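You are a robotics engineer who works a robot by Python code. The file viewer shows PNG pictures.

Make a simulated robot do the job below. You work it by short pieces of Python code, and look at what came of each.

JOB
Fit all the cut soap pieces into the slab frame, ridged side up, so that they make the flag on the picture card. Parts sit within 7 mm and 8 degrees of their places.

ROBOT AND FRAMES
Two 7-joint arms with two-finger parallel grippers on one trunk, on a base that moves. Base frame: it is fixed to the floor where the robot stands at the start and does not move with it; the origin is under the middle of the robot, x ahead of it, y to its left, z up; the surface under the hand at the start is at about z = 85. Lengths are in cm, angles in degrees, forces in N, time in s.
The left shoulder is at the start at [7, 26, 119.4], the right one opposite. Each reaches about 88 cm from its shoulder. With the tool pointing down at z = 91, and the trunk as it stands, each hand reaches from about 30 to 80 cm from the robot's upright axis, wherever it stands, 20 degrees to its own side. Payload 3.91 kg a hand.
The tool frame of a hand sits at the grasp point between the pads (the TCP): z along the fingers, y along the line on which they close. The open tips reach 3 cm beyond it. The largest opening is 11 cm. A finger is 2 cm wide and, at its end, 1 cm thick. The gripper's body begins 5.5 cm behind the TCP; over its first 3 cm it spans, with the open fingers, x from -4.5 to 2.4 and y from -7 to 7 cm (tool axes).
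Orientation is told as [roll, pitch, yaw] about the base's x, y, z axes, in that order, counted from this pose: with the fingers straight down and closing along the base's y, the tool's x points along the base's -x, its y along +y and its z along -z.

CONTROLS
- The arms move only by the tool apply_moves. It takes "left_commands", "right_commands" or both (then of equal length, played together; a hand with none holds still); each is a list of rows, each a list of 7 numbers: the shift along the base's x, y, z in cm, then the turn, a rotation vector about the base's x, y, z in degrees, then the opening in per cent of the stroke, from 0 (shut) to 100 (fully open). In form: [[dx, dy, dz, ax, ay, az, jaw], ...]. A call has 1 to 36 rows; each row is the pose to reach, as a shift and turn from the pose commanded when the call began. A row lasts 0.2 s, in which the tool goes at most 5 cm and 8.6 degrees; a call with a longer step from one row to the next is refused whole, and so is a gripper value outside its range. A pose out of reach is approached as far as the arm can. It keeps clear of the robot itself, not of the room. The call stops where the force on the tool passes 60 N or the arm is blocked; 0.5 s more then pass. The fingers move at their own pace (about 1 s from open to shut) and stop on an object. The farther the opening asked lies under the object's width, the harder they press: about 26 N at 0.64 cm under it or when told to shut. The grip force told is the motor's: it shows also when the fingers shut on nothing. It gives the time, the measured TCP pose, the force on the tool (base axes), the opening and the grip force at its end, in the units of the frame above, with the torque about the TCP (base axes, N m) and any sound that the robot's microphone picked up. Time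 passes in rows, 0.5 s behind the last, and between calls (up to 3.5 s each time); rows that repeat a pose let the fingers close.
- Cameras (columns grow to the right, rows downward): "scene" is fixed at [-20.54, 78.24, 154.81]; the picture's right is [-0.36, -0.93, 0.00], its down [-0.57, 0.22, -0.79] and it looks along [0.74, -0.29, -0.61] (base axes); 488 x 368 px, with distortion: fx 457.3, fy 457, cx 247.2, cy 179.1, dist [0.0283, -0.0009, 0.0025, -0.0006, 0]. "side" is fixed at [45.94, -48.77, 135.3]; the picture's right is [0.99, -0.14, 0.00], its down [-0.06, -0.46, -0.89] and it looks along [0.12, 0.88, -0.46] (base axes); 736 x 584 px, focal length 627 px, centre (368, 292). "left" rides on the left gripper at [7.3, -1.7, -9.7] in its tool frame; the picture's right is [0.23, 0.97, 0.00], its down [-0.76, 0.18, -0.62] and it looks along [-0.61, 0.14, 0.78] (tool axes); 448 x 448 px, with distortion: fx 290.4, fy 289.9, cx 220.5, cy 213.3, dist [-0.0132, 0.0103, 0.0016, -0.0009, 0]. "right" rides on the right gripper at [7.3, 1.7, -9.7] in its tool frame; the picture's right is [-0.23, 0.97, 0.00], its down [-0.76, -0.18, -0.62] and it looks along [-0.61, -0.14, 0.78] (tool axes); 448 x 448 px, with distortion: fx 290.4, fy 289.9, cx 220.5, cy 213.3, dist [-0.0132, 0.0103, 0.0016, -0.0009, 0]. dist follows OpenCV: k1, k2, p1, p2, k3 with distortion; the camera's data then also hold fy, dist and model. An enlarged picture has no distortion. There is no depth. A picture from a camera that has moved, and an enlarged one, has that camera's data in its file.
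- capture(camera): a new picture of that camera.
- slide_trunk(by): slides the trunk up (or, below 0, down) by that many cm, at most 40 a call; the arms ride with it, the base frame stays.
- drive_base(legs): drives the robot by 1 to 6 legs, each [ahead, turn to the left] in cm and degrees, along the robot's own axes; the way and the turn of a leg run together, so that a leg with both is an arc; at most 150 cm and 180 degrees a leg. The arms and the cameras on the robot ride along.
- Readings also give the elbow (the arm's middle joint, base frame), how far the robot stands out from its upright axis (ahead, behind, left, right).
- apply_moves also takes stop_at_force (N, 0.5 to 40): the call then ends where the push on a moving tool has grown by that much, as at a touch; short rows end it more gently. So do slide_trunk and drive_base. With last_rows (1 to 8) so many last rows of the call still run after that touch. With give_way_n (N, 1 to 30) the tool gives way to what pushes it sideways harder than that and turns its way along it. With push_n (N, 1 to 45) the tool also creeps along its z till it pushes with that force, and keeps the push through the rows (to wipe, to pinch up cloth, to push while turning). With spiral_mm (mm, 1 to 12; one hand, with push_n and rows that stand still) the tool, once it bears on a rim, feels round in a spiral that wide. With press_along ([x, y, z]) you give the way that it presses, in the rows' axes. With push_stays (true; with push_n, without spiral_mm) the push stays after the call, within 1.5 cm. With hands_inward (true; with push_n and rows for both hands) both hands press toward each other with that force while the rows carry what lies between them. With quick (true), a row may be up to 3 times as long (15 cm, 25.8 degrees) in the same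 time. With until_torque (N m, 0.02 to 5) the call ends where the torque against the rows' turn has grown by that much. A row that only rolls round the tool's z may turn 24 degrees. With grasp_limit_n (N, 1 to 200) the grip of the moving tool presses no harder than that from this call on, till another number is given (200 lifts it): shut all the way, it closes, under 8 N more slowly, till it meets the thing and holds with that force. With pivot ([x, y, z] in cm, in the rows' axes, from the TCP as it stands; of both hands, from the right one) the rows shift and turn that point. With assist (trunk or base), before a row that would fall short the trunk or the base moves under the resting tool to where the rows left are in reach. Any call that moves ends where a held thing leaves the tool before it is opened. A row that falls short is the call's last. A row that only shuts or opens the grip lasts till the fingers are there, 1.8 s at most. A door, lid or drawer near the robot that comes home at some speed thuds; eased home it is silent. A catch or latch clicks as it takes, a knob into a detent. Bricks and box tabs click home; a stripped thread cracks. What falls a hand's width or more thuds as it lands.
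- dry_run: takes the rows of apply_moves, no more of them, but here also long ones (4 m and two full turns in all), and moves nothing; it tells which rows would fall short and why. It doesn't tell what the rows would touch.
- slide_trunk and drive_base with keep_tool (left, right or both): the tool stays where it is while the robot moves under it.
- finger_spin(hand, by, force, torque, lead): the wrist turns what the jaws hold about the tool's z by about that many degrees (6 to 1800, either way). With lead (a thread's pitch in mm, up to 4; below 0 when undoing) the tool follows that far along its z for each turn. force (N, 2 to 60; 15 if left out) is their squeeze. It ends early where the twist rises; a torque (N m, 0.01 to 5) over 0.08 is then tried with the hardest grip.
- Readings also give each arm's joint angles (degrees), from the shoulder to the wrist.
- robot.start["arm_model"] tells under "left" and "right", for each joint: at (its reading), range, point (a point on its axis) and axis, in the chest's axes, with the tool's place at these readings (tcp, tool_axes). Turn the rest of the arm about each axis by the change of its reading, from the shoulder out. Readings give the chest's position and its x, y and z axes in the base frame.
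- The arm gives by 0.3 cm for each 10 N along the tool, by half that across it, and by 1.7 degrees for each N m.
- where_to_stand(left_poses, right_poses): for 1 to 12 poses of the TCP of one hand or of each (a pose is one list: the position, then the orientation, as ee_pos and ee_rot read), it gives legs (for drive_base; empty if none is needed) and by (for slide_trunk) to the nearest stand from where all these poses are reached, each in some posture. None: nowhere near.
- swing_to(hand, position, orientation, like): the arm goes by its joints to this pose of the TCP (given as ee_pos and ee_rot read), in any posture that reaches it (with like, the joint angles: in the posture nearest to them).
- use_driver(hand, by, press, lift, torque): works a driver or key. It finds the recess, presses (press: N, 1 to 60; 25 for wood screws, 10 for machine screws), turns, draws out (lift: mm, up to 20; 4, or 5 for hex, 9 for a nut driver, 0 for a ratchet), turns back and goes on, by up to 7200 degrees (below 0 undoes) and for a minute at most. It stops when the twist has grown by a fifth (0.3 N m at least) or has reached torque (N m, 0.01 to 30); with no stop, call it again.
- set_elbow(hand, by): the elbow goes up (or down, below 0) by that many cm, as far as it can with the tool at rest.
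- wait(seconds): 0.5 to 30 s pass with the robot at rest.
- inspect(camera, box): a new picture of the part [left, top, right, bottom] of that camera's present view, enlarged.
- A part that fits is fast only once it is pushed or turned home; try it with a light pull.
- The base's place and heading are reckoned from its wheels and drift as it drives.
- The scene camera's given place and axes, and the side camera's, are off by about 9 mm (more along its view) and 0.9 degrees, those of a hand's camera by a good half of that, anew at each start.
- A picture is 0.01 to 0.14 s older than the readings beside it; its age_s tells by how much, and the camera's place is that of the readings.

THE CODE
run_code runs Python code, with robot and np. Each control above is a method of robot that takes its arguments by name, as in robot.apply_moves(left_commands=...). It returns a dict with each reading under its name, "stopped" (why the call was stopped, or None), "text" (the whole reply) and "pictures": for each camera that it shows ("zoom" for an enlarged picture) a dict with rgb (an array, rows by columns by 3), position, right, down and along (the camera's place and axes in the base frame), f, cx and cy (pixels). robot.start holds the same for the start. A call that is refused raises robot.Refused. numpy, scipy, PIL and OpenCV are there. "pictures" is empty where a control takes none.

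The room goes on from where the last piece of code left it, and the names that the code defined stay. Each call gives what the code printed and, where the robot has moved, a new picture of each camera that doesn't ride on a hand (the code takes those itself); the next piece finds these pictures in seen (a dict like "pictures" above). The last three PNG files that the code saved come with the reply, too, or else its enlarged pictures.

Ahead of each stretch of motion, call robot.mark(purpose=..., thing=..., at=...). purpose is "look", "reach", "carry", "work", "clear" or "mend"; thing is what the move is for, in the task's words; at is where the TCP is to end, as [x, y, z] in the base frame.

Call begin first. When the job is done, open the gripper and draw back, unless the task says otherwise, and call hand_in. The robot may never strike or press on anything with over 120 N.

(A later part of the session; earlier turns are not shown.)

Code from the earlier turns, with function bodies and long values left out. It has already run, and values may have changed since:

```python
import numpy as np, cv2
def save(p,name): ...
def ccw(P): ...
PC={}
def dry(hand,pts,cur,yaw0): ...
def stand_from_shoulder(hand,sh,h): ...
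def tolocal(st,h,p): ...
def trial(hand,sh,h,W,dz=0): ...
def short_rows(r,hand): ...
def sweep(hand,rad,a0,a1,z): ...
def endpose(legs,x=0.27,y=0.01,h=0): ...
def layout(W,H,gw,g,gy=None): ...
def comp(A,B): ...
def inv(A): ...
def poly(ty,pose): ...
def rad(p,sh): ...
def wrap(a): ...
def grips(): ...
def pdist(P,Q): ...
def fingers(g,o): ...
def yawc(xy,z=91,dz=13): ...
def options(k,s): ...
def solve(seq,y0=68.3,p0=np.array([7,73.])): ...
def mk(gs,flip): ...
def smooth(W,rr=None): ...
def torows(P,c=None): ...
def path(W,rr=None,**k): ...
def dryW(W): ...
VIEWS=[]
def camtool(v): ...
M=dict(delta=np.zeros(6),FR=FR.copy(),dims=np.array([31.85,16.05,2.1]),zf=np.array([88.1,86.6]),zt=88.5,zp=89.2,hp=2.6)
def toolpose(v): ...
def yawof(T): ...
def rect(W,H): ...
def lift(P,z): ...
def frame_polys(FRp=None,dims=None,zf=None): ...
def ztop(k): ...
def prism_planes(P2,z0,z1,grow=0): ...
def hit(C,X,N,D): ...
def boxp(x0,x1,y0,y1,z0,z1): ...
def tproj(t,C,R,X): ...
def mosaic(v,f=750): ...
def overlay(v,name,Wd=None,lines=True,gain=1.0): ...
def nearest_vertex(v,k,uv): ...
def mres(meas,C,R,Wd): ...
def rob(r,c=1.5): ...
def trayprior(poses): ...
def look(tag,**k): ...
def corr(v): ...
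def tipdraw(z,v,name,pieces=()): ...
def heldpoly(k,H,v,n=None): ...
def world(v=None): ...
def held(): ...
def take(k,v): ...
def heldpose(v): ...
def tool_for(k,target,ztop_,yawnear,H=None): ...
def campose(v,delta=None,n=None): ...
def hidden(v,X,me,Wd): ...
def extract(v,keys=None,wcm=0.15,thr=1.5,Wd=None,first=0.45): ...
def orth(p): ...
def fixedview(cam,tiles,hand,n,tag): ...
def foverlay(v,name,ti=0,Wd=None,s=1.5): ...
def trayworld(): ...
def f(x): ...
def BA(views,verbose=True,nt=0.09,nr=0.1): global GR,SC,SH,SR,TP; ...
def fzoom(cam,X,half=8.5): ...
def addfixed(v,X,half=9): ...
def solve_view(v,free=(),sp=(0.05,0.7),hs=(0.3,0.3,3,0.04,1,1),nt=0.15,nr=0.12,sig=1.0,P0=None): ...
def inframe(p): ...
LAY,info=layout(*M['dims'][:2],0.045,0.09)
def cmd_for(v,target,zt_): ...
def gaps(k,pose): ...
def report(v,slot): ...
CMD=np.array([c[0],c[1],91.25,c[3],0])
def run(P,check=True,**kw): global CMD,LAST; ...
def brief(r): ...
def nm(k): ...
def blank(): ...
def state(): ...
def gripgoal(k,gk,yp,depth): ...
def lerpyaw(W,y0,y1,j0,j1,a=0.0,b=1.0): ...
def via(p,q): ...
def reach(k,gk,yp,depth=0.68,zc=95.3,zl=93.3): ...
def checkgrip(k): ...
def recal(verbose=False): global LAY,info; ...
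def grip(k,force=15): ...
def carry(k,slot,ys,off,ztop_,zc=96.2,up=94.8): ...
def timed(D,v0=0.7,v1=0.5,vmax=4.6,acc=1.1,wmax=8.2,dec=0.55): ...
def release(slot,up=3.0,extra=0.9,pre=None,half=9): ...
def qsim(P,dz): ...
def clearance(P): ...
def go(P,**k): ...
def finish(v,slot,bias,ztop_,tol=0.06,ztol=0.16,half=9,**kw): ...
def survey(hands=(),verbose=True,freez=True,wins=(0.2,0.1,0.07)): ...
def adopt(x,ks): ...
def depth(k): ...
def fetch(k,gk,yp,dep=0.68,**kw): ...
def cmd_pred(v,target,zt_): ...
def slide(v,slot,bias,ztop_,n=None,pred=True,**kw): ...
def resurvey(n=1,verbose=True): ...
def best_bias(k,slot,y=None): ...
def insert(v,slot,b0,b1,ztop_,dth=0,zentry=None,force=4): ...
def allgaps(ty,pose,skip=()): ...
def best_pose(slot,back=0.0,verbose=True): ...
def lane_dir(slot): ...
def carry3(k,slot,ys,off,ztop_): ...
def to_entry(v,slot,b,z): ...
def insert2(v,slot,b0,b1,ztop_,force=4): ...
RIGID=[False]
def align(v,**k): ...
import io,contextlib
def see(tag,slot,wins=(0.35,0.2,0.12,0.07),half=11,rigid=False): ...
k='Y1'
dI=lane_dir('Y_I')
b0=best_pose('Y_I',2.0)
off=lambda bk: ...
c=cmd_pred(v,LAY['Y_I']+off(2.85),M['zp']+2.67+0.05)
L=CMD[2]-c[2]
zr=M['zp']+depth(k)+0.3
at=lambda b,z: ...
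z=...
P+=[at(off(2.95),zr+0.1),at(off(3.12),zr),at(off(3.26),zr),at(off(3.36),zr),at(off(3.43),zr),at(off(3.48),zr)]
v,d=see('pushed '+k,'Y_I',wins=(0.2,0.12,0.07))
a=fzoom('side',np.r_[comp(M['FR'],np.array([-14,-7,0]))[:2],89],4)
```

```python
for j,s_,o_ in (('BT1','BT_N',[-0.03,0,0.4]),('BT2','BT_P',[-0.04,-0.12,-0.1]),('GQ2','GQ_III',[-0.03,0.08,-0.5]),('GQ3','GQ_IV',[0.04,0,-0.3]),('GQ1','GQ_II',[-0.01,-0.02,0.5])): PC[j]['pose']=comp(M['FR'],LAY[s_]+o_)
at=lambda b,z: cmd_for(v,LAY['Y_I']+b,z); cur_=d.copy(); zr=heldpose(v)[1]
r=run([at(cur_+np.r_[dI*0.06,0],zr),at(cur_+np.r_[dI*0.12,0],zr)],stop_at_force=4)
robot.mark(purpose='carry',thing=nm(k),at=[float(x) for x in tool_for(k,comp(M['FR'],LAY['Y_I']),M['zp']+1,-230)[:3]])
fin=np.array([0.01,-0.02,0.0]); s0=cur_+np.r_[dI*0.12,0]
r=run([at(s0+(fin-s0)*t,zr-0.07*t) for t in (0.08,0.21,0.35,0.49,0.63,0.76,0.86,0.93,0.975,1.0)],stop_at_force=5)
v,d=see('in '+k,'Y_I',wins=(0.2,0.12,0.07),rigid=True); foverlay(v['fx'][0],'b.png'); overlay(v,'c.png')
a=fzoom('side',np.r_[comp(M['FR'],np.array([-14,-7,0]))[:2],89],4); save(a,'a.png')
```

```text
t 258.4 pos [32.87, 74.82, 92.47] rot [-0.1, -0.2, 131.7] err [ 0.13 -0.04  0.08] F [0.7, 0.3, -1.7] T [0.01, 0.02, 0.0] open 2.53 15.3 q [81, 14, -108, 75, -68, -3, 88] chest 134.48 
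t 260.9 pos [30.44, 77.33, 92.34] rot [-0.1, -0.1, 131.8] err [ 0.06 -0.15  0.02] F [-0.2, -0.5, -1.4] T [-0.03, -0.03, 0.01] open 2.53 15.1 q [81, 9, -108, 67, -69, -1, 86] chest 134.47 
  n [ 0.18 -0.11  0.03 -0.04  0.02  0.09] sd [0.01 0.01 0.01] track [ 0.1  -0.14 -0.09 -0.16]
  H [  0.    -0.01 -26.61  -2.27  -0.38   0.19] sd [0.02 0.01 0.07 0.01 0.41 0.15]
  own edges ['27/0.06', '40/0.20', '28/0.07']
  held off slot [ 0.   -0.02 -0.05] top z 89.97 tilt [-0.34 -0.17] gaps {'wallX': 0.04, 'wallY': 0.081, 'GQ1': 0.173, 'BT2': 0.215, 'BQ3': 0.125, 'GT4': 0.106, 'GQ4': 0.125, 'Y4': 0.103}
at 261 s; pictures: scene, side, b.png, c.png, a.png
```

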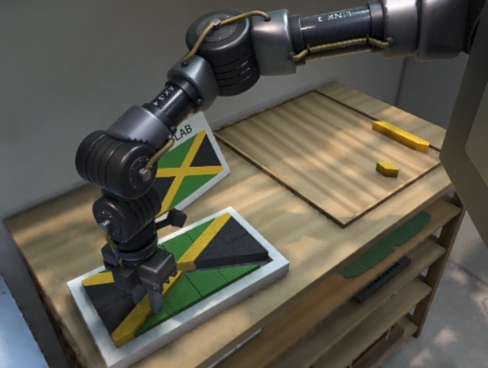

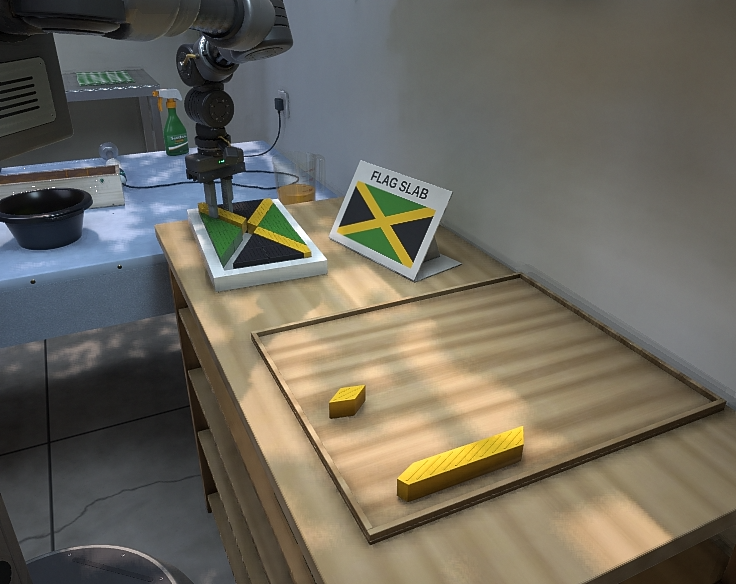

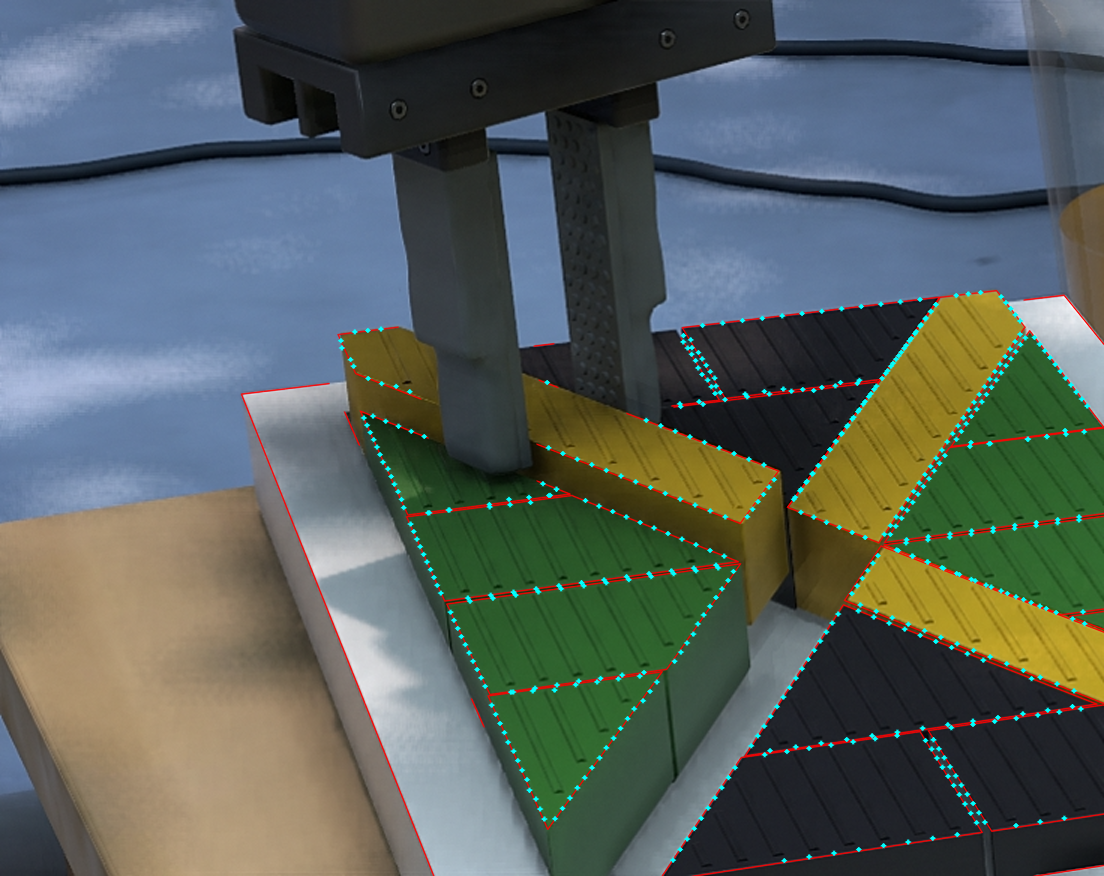

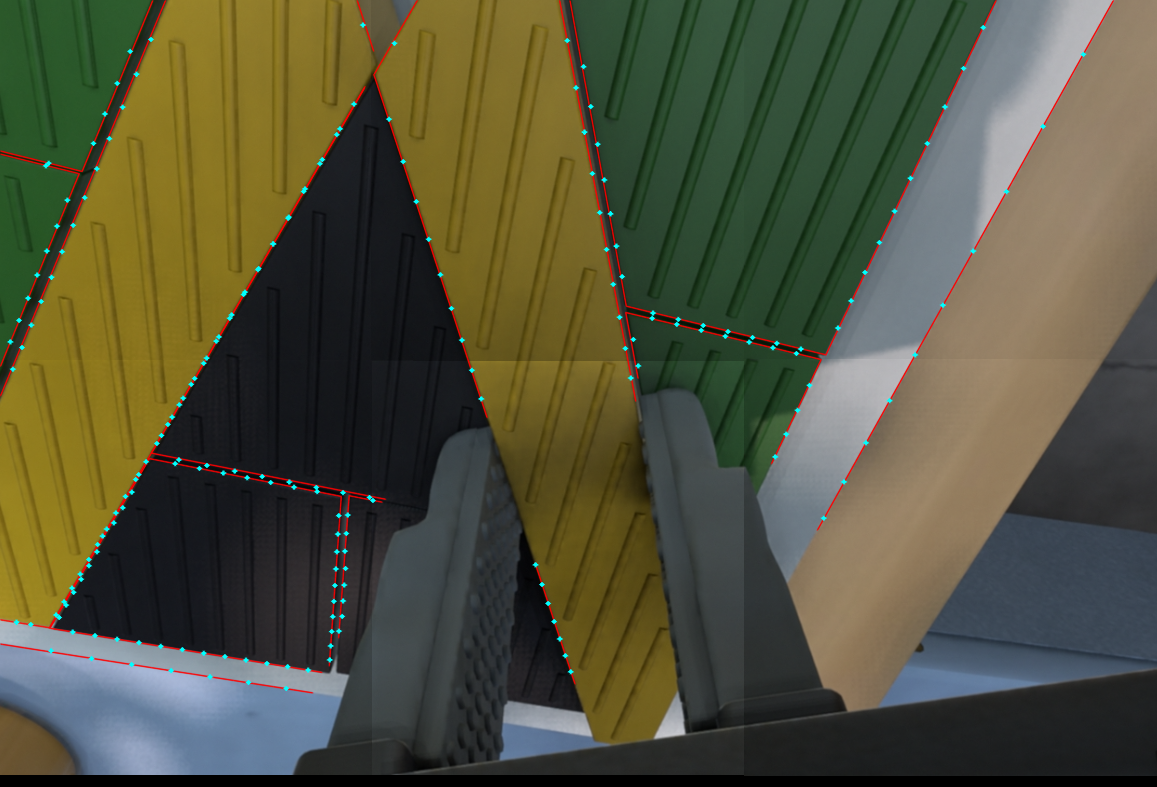

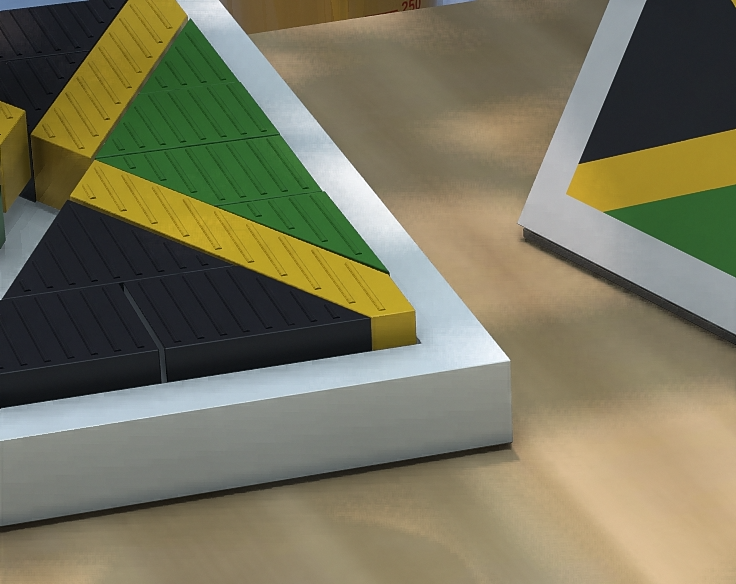

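```python
RIGID[0]=True
with contextlib.redirect_stdout(io.StringIO()) as buf: v=release('Y_I',extra=0.7,half=11)
RIGID[0]=False; print('\n'.join(l for l in buf.getvalue().split('\n') if l.startswith(('t ','  placed','  moved','   !'))))
k='Y2'; fetch(k,'Ym',-163,0.72)
def resurvey(n=1,wins=(0.1,0.06,0.05)):
    hs=[u for u in VIEWS if u['tag'].startswith('released')][-n:] if n else []
    us,x,ks,Wd=survey(hs,verbose=False,freez=False,wins=wins); adopt(x,ks); print('  frame shift',x[:3].round(3)); state(); return us,Wd
us,Wd=resurvey(1)
for bk in (0.3,0.15,0): best_pose('Y_II',bk)
best_pose('YD'); print(gaps('Y3',inframe(PC['Y3']['pose'])))
foverlay(us[1],'a.png',2,Wd,s=2.2); foverlay(us[1],'b.png',0,Wd,s=2.2); foverlay(us[0],'c.png',2,Wd)
```

```text
t 262.6 pos [30.53, 77.3, 95.2] rot [-0.2, -0.1, 131.8] err [ 0.15 -0.18 -0.12] F [0.3, 0.5, 0.1] T [0.03, 0.02, -0.02] open 3.24 0.1 q [84, 10, -106, 70, -72, -1, 88] chest 134.43 
  placed: GT_III(-0.06,0.00,0.6) GT_II(-0.01,0.01,-0.0) GQ_II(-0.02,-0.02,0.5) BT_N(-0.03,0.00,0.4) BQ_IV(0.01,-0.13,-0.2) BT_P(-0.04,-0.12,-0.0) GQ_III(-0.03,0.08,-0.5) GQ_IV(0.04,-0.00,-0.3) BQ_II(-0.01,0.01,0.0) BQ_I(-0.04,-0.05,0.0) GT_IV(-0.01,-0.01,-0.2) GT_I(0.08,-0.02,0.1) BQ_III(-0.01,-0.08,0.2) GQ_I(0.07,0.02,0.0) Y_I(-0.02,-0.02,-0.0) Y_III(0.06,0.03,-0.0) Y_IV(-0.01,0.02,-0.1)
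  rows 24 card clearance 14.4 wall reach 71.3
t 267.8 pos [63.81, 2.2, 90.65] rot [-0.1, 0.1, -161.0] err [ 0.22 -0.35  0.08] F [-0.4, 0.0, 0.9] T [0.02, -0.03, 0.01] open 3.63 0.1 q [80, 120, -134, 93, -37, 3, -68] chest 134.84 
  grip point in tool [-0.21 -0.18] depth 0.55 yaw off -0.13 track [ 0.38 -0.25  0.19  0.13] n [0.18 0.07 0.11] 48
t 269.0 pos [63.83, 2.21, 90.6] rot [-0.1, 0.0, -161.0] err [ 0.24 -0.34  0.03] F [-0.5, 0.5, 0.3] T [-0.01, 0.03, 0.03] open 2.57 15.4 q [80, 120, -134, 93, -37, 3, -68] chest 134.84 
  width 2.58 H [   0.21   -0.06 -153.49   -2.44   -0.25    0.14] edges 27
  frame shift [ 0.01  0.   -0.03]
  placed: GT_III(-0.07,0.03,0.8) GT_II(-0.03,0.01,-0.0) GQ_II(-0.01,-0.01,0.5) BT_N(-0.03,0.01,0.3) BQ_IV(-0.00,-0.13,-0.1) BT_P(-0.04,-0.11,0.0) GQ_III(-0.03,0.08,-0.3) GQ_IV(0.03,0.00,-0.4) BQ_II(-0.01,0.01,-0.0) BQ_I(-0.03,-0.04,0.2) GT_IV(-0.01,-0.00,-0.1) GT_I(0.09,-0.04,0.3) BQ_III(-0.00,-0.07,0.3) GQ_I(0.07,0.02,-0.0) Y_I(-0.03,-0.03,-0.1) Y_III(0.07,0.02,-0.4) Y_IV(-0.01,0.02,-0.2)
   Y_II [ 0.26 -0.14 -0.02] {'wallX': 0.309, 'wallY': 0.198, 'GT2': 0.153, 'GQ1': 0.102, 'BT1': 0.109, 'BQ2': 0.113, 'GQ4': 0.233, 'Y1': 0.105, 'Y3': 0.102}
   Y_II [ 0.13 -0.08 -0.02] {'wallX': 0.175, 'wallY': 0.13, 'GT2': 0.153, 'GQ1': 0.102, 'BT1': 0.109, 'BQ2': 0.114, 'GQ4': 0.233, 'Y1': 0.105, 'Y3': 0.102}
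   Y_II [-0.01 -0.01 -0.02] {'wallX': 0.04, 'wallY': 0.066, 'GT2': 0.155, 'GQ1': 0.104, 'BT1': 0.107, 'BQ2': 0.111, 'GQ4': 0.257, 'Y1': 0.113, 'Y3': 0.194}
   YD [-0.09  0.03 -0.42] {'GQ1': 0.17, 'BT1': 0.129, 'BT2': 0.276, 'GQ2': 0.16, 'GQ3': 0.27, 'GQ4': 0.246, 'Y1': 0.118, 'Y3': 0.12, 'Y4': 0.158}
{'wallX': 0.085, 'wallY': 0.111, 'GT1': 0.011, 'BT1': 0.139, 'GQ2': -0.007, 'GQ3': 0.152, 'BQ4': -0.002, 'Y4': 0.162}
at 269 s; pictures: scene, side, a.png, b.png, c.png
```

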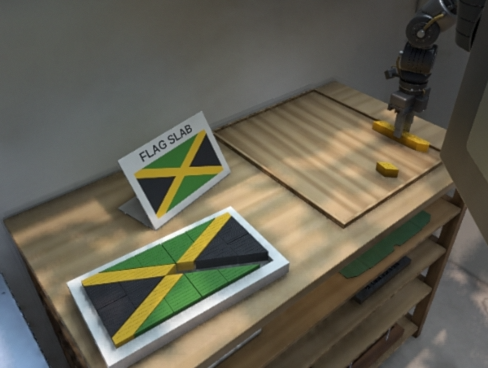

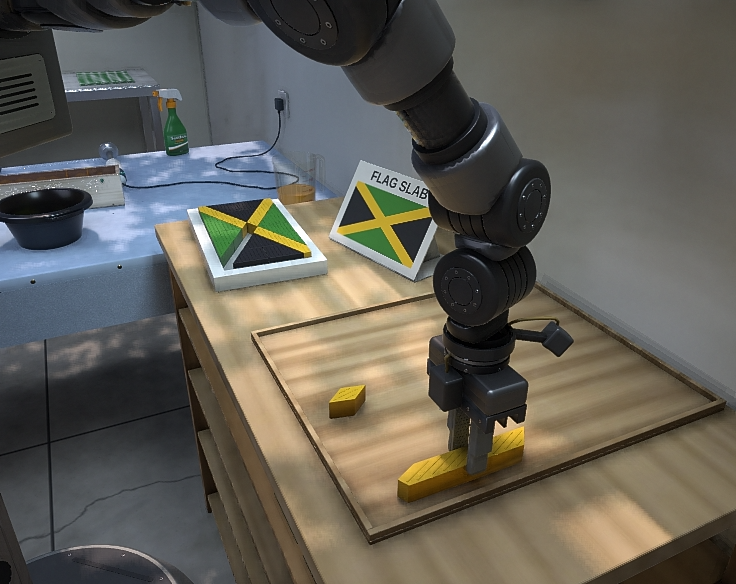

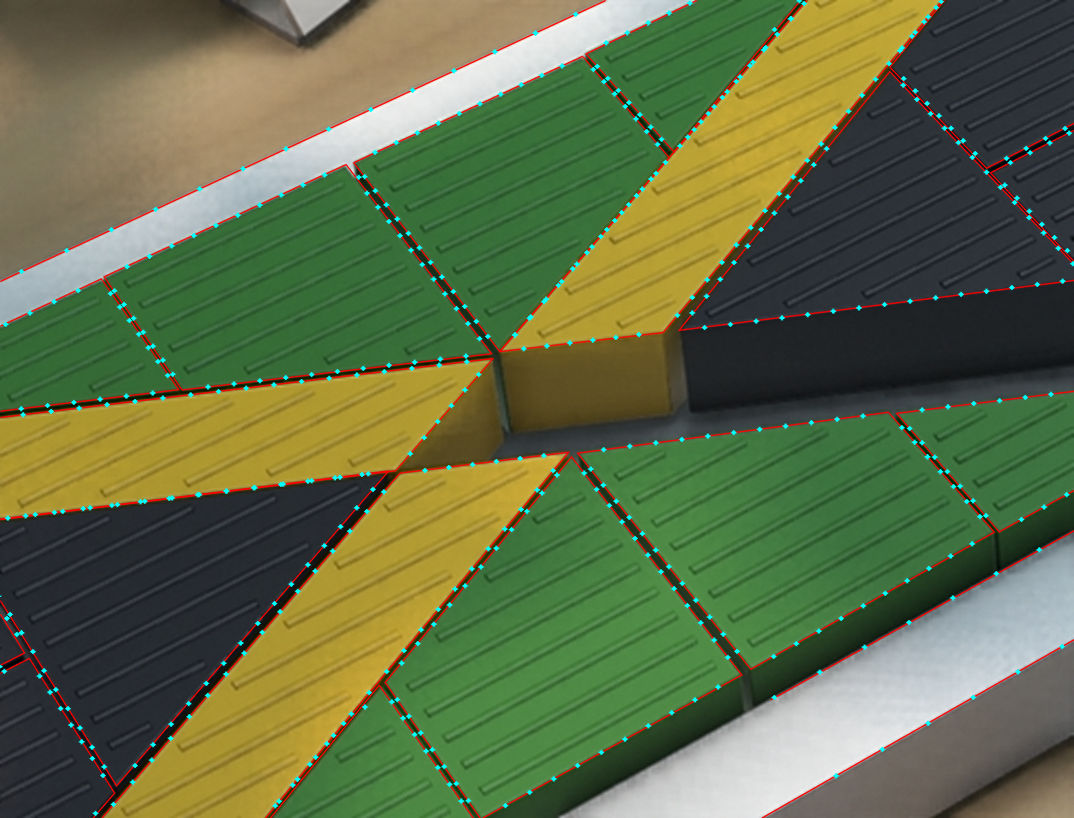

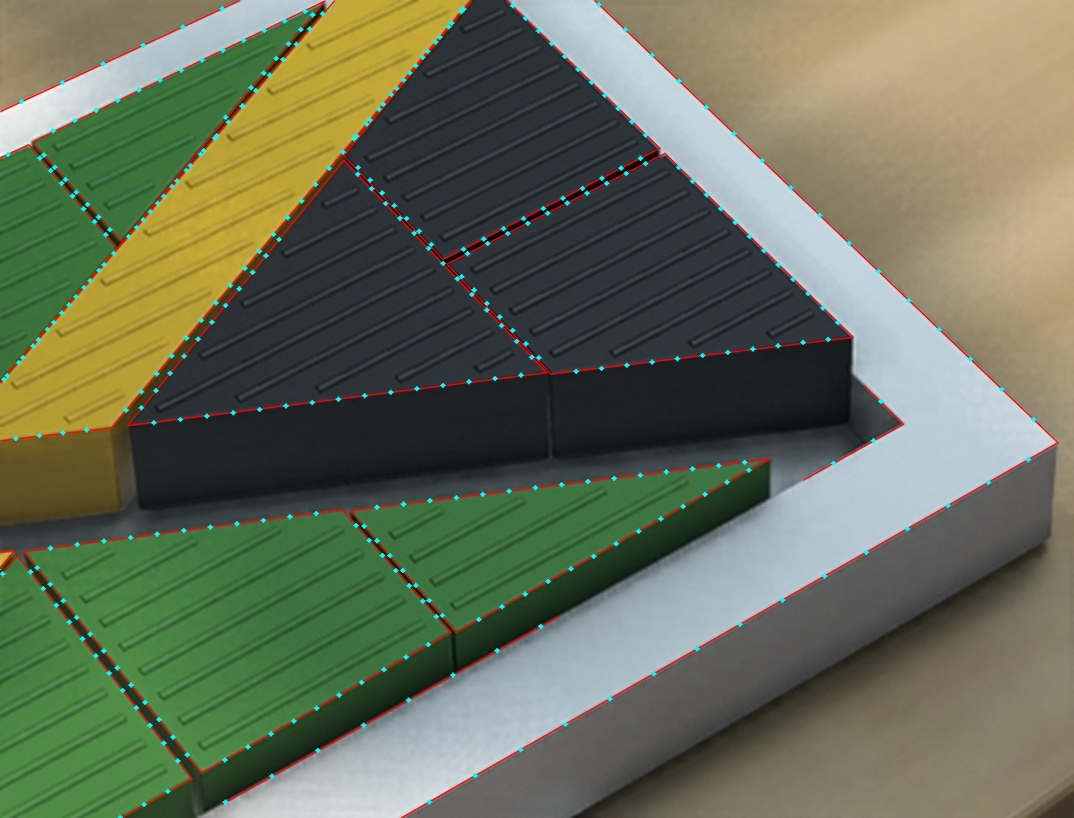

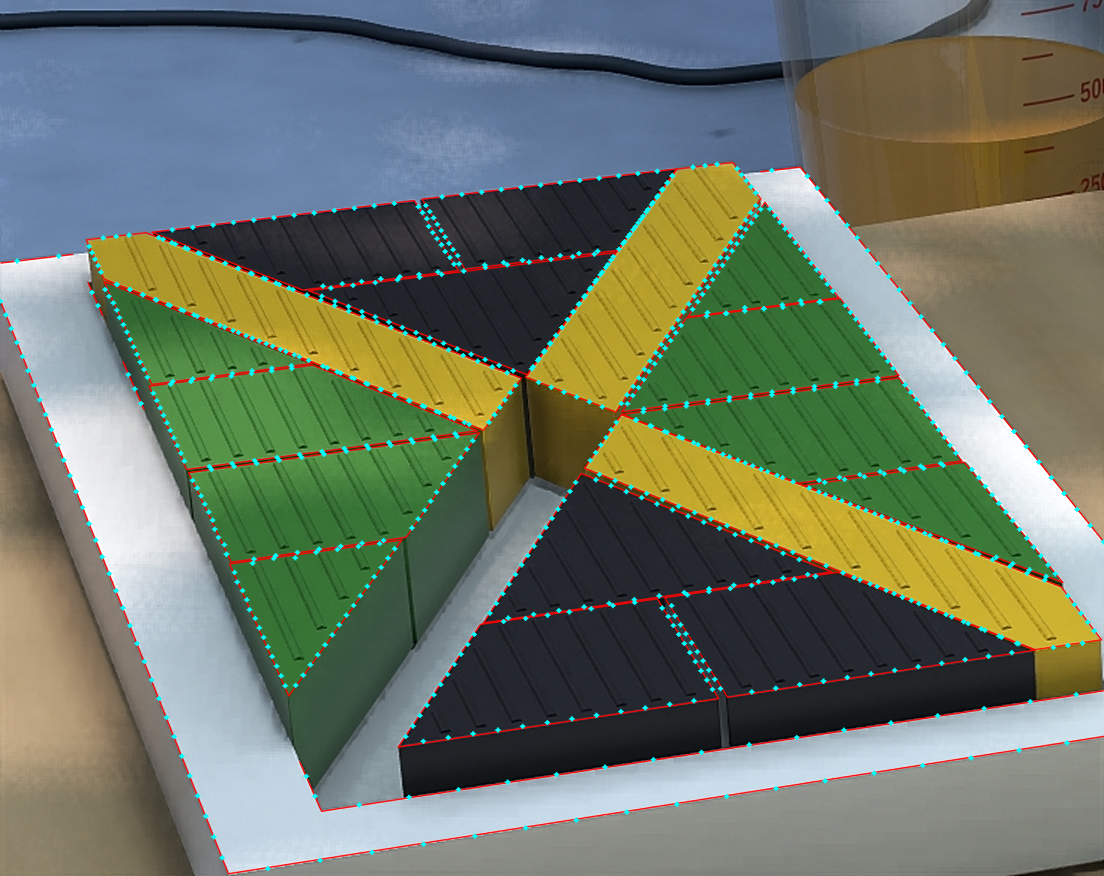

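```python
b=best_pose('Y_II',0.35)
go(carry3(k,'Y_II',-103,b,M['zp']+2.67+0.5))
v,d=see('hover '+k,'Y_II',rigid=True); overlay(v,'c.png'); foverlay(v['fx'][0],'b.png')
```

```text
Y_II [ 0.31 -0.17 -0.02] {'wallX': 0.354, 'wallY': 0.22, 'GT2': 0.153, 'GQ1': 0.102, 'BT1': 0.109, 'BQ2': 0.113, 'GQ4': 0.233, 'Y1': 0.105, 'Y3': 0.102}
  rows 22 card clearance 11.7 wall reach 72.6
t 273.8 pos [35.14, 61.77, 94.73] rot [0.0, 0.1, -101.5] err [ 0.17 -0.02  0.04] F [0.2, 0.7, 0.2] T [0.01, 0.01, 0.0] open 2.55 14.8 q [84, 31, -109, 110, -70, -13, -22] chest 134.25 
  n [ 0.08  0.08 -0.08 -0.11  0.06  0.01] sd [0.01 0.01 0.01] track [ 0.15 -0.09 -0.07 -0.2 ]
  H [   0.03   -0.01 -153.49   -2.22   -0.03    0.2 ] sd [0.02 0.   0.05 0.01 0.37 0.11]
  own edges ['27/0.07', '37/0.06', '44/0.09']
  held off slot [ 0.51 -0.34 -0.22] top z 92.41 tilt [-0.04 -0.19] gaps {'wallY': 0.362, 'GT2': 0.2, 'GQ1': 0.173, 'BT1': 0.024, 'BQ2': 0.061, 'GQ4': 0.324, 'Y1': 0.194, 'Y3': 0.02}
at 274 s; pictures: scene, side, c.png, b.png
```

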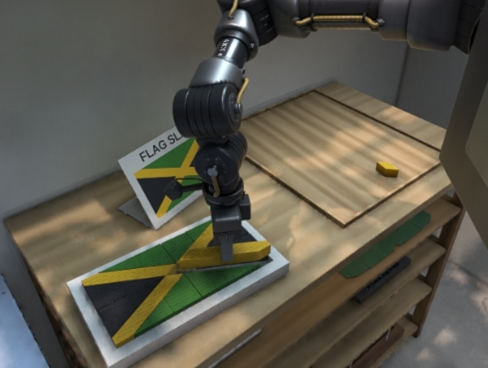

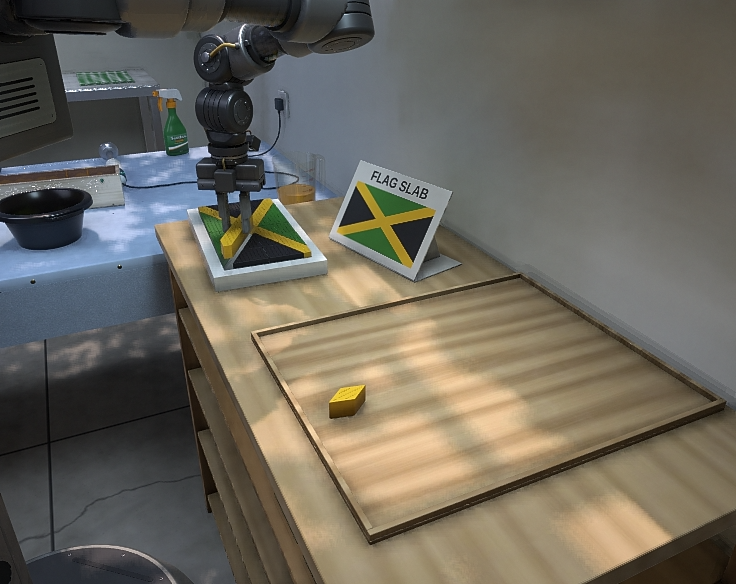

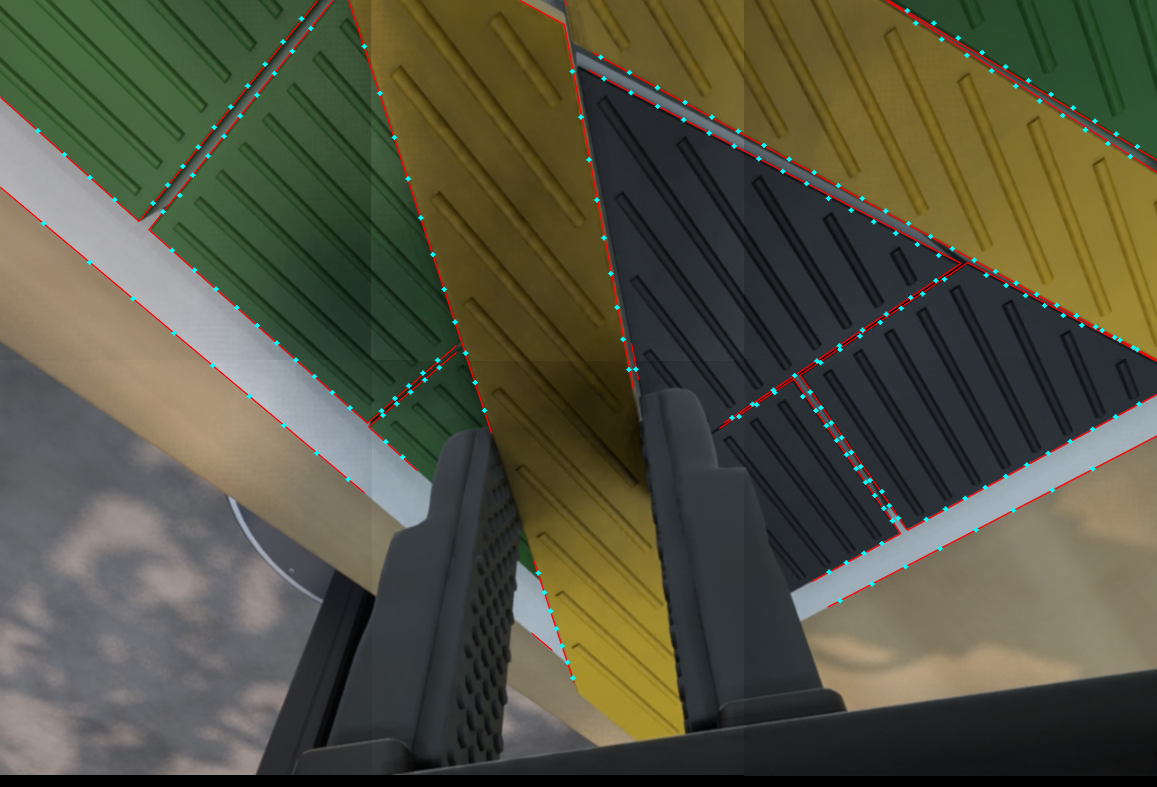

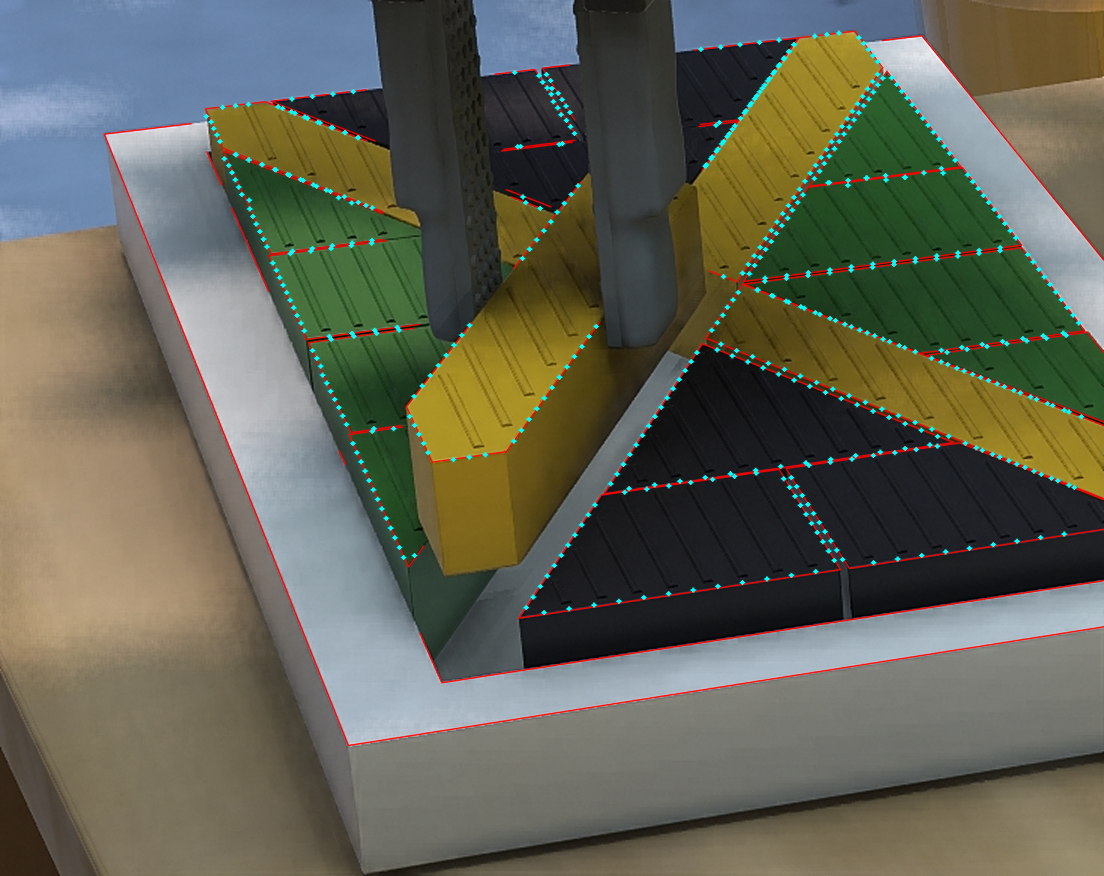

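```python
r=to_entry(v,'Y_II',b,M['zp']+2.67+0.03); assert not r['stopped']
v,d=see('entry '+k,'Y_II',wins=(0.25,0.12,0.07),rigid=True)
assert min(gaps(k,inframe(heldpose(v)[0])).values())>-0.04
r=insert2(v,'Y_II',b,[-0.01,0.0,0.0],M['zp']+depth(k)+0.25)
v,d=see('in '+k,'Y_II',wins=(0.25,0.12,0.07),rigid=True); overlay(v,'c.png'); foverlay(v['fx'][0],'b.png'); print(depth(k))
```

```text
t 275.0 pos [34.96, 61.47, 94.06] rot [0.1, 0.2, -100.9] err [ 0.09 -0.12  0.04] F [-0.1, -1.2, -0.8] T [0.01, 0.01, -0.01] open 2.55 15.2 q [83, 31, -110, 110, -70, -14, -23] chest 134.25 
  n [ 0.04 -0.02 -0.13 -0.1   0.03  0.04] sd [0.01 0.01 0.01] track [ 0.13 -0.12 -0.03  0.07]
  H [   0.02   -0.01 -153.46   -2.23    0.07    0.03] sd [0.02 0.   0.05 0.01 0.38 0.11]
  own edges ['27/0.05', '37/0.06', '43/0.12']
  held off slot [ 0.32 -0.16  0.29] top z 91.75 tilt [-0.14  0.  ] gaps {'wallX': 0.342, 'wallY': 0.241, 'GT2': 0.135, 'GQ1': 0.084, 'BT1': 0.143, 'BQ2': 0.08, 'GQ4': 0.18, 'Y1': 0.048, 'Y3': 0.149}
t 277.2 pos [34.87, 61.18, 92.34] rot [0.1, 0.2, -101.5] err [ 0.07 -0.05 -0.04] F [0.1, -1.2, -1.1] T [0.01, -0.04, -0.02] open 2.55 15.1 q [81, 31, -110, 108, -69, -15, -24] chest 134.25 
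  n [ 0.06  0.06 -0.03 -0.08  0.03  0.05] sd [0.01 0.01 0.01] track [ 0.12 -0.1  -0.07 -0.09]
  H [   0.02   -0.02 -153.45   -2.24    0.44    0.08] sd [0.02 0.   0.05 0.01 0.37 0.11]
  own edges ['27/0.05', '36/0.06', '43/0.09']
  held off slot [ 0.02 -0.   -0.16] top z 90.08 tilt [-0.53  0.04] gaps {'wallX': 0.07, 'wallY': 0.036, 'GT2': 0.128, 'GQ1': 0.094, 'BT1': 0.101, 'BQ2': 0.137, 'GQ4': 0.254, 'Y1': 0.104, 'Y3': 0.187}
0.7590667106927929
at 277 s; pictures: scene, side, c.png, b.png
```

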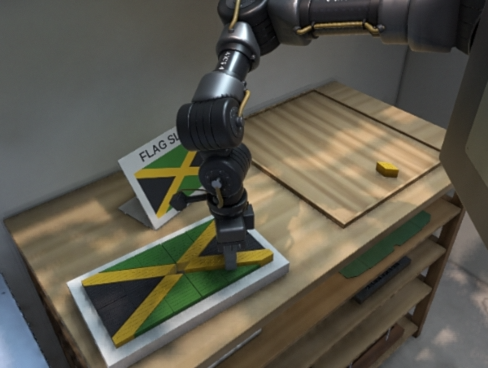

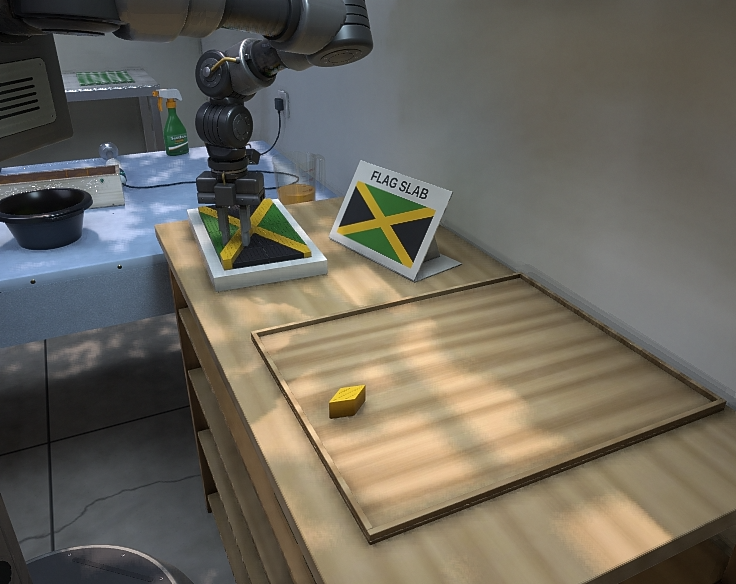

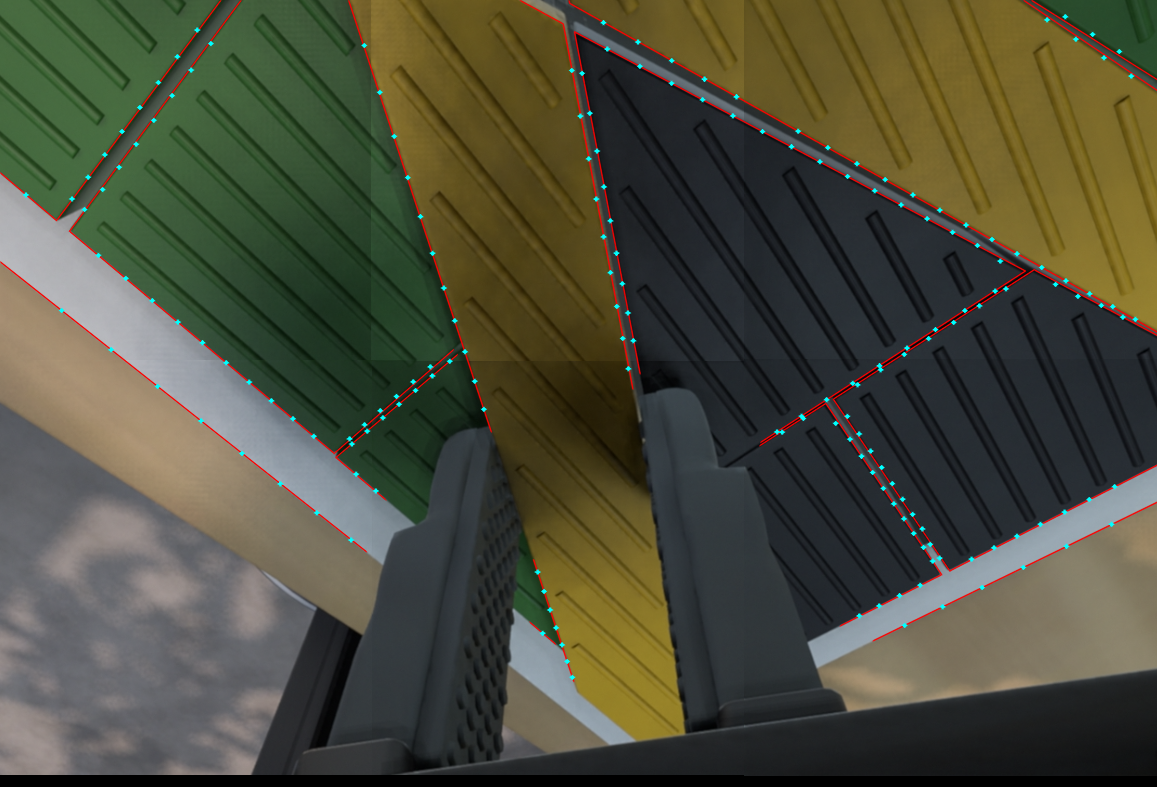

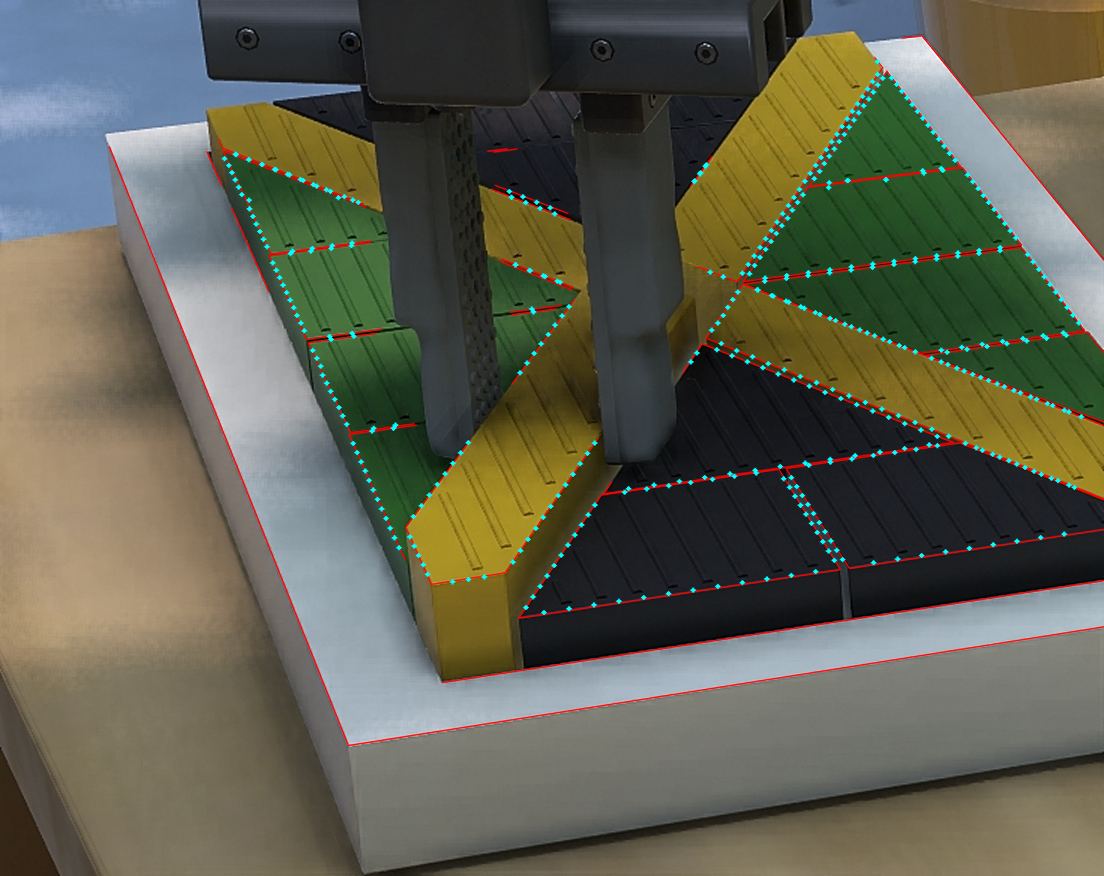

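```python
def qrelease(slot,**kw):
    RIGID[0]=True
    with contextlib.redirect_stdout(io.StringIO()) as buf: v=release(slot,**kw)
    RIGID[0]=False; print('\n'.join(l for l in buf.getvalue().split('\n') if l.startswith(('t ','  moved','   !')))); return v
v=qrelease('Y_II',extra=0.7,half=11); overlay(v,'a.png')
LAY['YD']=np.array([0,0,180.]); k='YD'; fetch(k,'YD',-122,0.72); overlay(VIEWS[-1],'c.png')
us,Wd=resurvey(1); b=best_pose('YD'); foverlay(us[1],'b.png',2,Wd,s=2.2)
```

```text
t 278.9 pos [34.78, 61.17, 95.26] rot [0.1, 0.2, -101.5] err [-0.02 -0.06 -0.12] F [0.9, 0.5, 1.2] T [0.0, 0.02, 0.02] open 3.23 0.0 q [84, 31, -109, 112, -72, -13, -21] chest 134.25 
  moved Y2 [ 0.02  0.03 -0.1 ]
  rows 18 card clearance 15.4 wall reach 69.9
t 282.7 pos [51.73, 14.82, 90.54] rot [-0.1, 0.1, -120.5] err [ 0.04  0.01 -0.03] F [-0.1, -0.2, 0.0] T [0.01, 0.01, 0.01] open 3.55 0.1 q [81, 115, -138, 124, -38, -24, -86] chest 134.66 
  grip point in tool [-0.07  0.11] depth 0.79 yaw off -0.17 track [ 0.06 -0.04 -0.05  0.17] n [ 0.   -0.04 -0.11] 24
t 283.9 pos [51.74, 14.84, 90.53] rot [-0.1, 0.1, -120.5] err [ 0.05  0.03 -0.04] F [-0.6, 0.3, 0.2] T [-0.01, -0.01, -0.01] open 2.52 14.6 q [81, 115, -138, 124, -38, -24, -86] chest 134.66 
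  width 2.56 H [  0.06   0.01 -27.35  -2.2   -0.12  -0.32] edges 14
  frame shift [ 0.01  0.   -0.03]
  placed: GT_III(-0.05,0.01,0.5) GT_II(-0.03,0.02,-0.0) GQ_II(-0.01,-0.01,0.4) BT_N(-0.06,-0.00,0.3) BQ_IV(-0.03,-0.12,-0.1) BT_P(-0.05,-0.11,-0.1) GQ_III(-0.03,0.08,-0.3) GQ_IV(0.03,0.00,-0.4) BQ_II(-0.01,0.01,-0.1) BQ_I(-0.04,-0.01,1.0) GT_IV(0.01,0.00,-0.2) GT_I(0.09,-0.03,0.5) BQ_III(-0.02,-0.08,0.3) GQ_I(0.08,0.00,0.1) Y_I(-0.03,-0.03,-0.1) Y_II(0.04,-0.03,-0.3) Y_III(0.07,0.02,-0.4) Y_IV(-0.01,0.02,-0.2)
   YD [ 0.02 -0.01 -0.16] {'GQ1': 0.205, 'BT1': 0.196, 'BT2': 0.187, 'GQ2': 0.135, 'GQ3': 0.179, 'GQ4': 0.218, 'Y1': 0.107, 'Y2': 0.089, 'Y3': 0.127, 'Y4': 0.087}
at 284 s; pictures: scene, side, a.png, c.png, b.png
```

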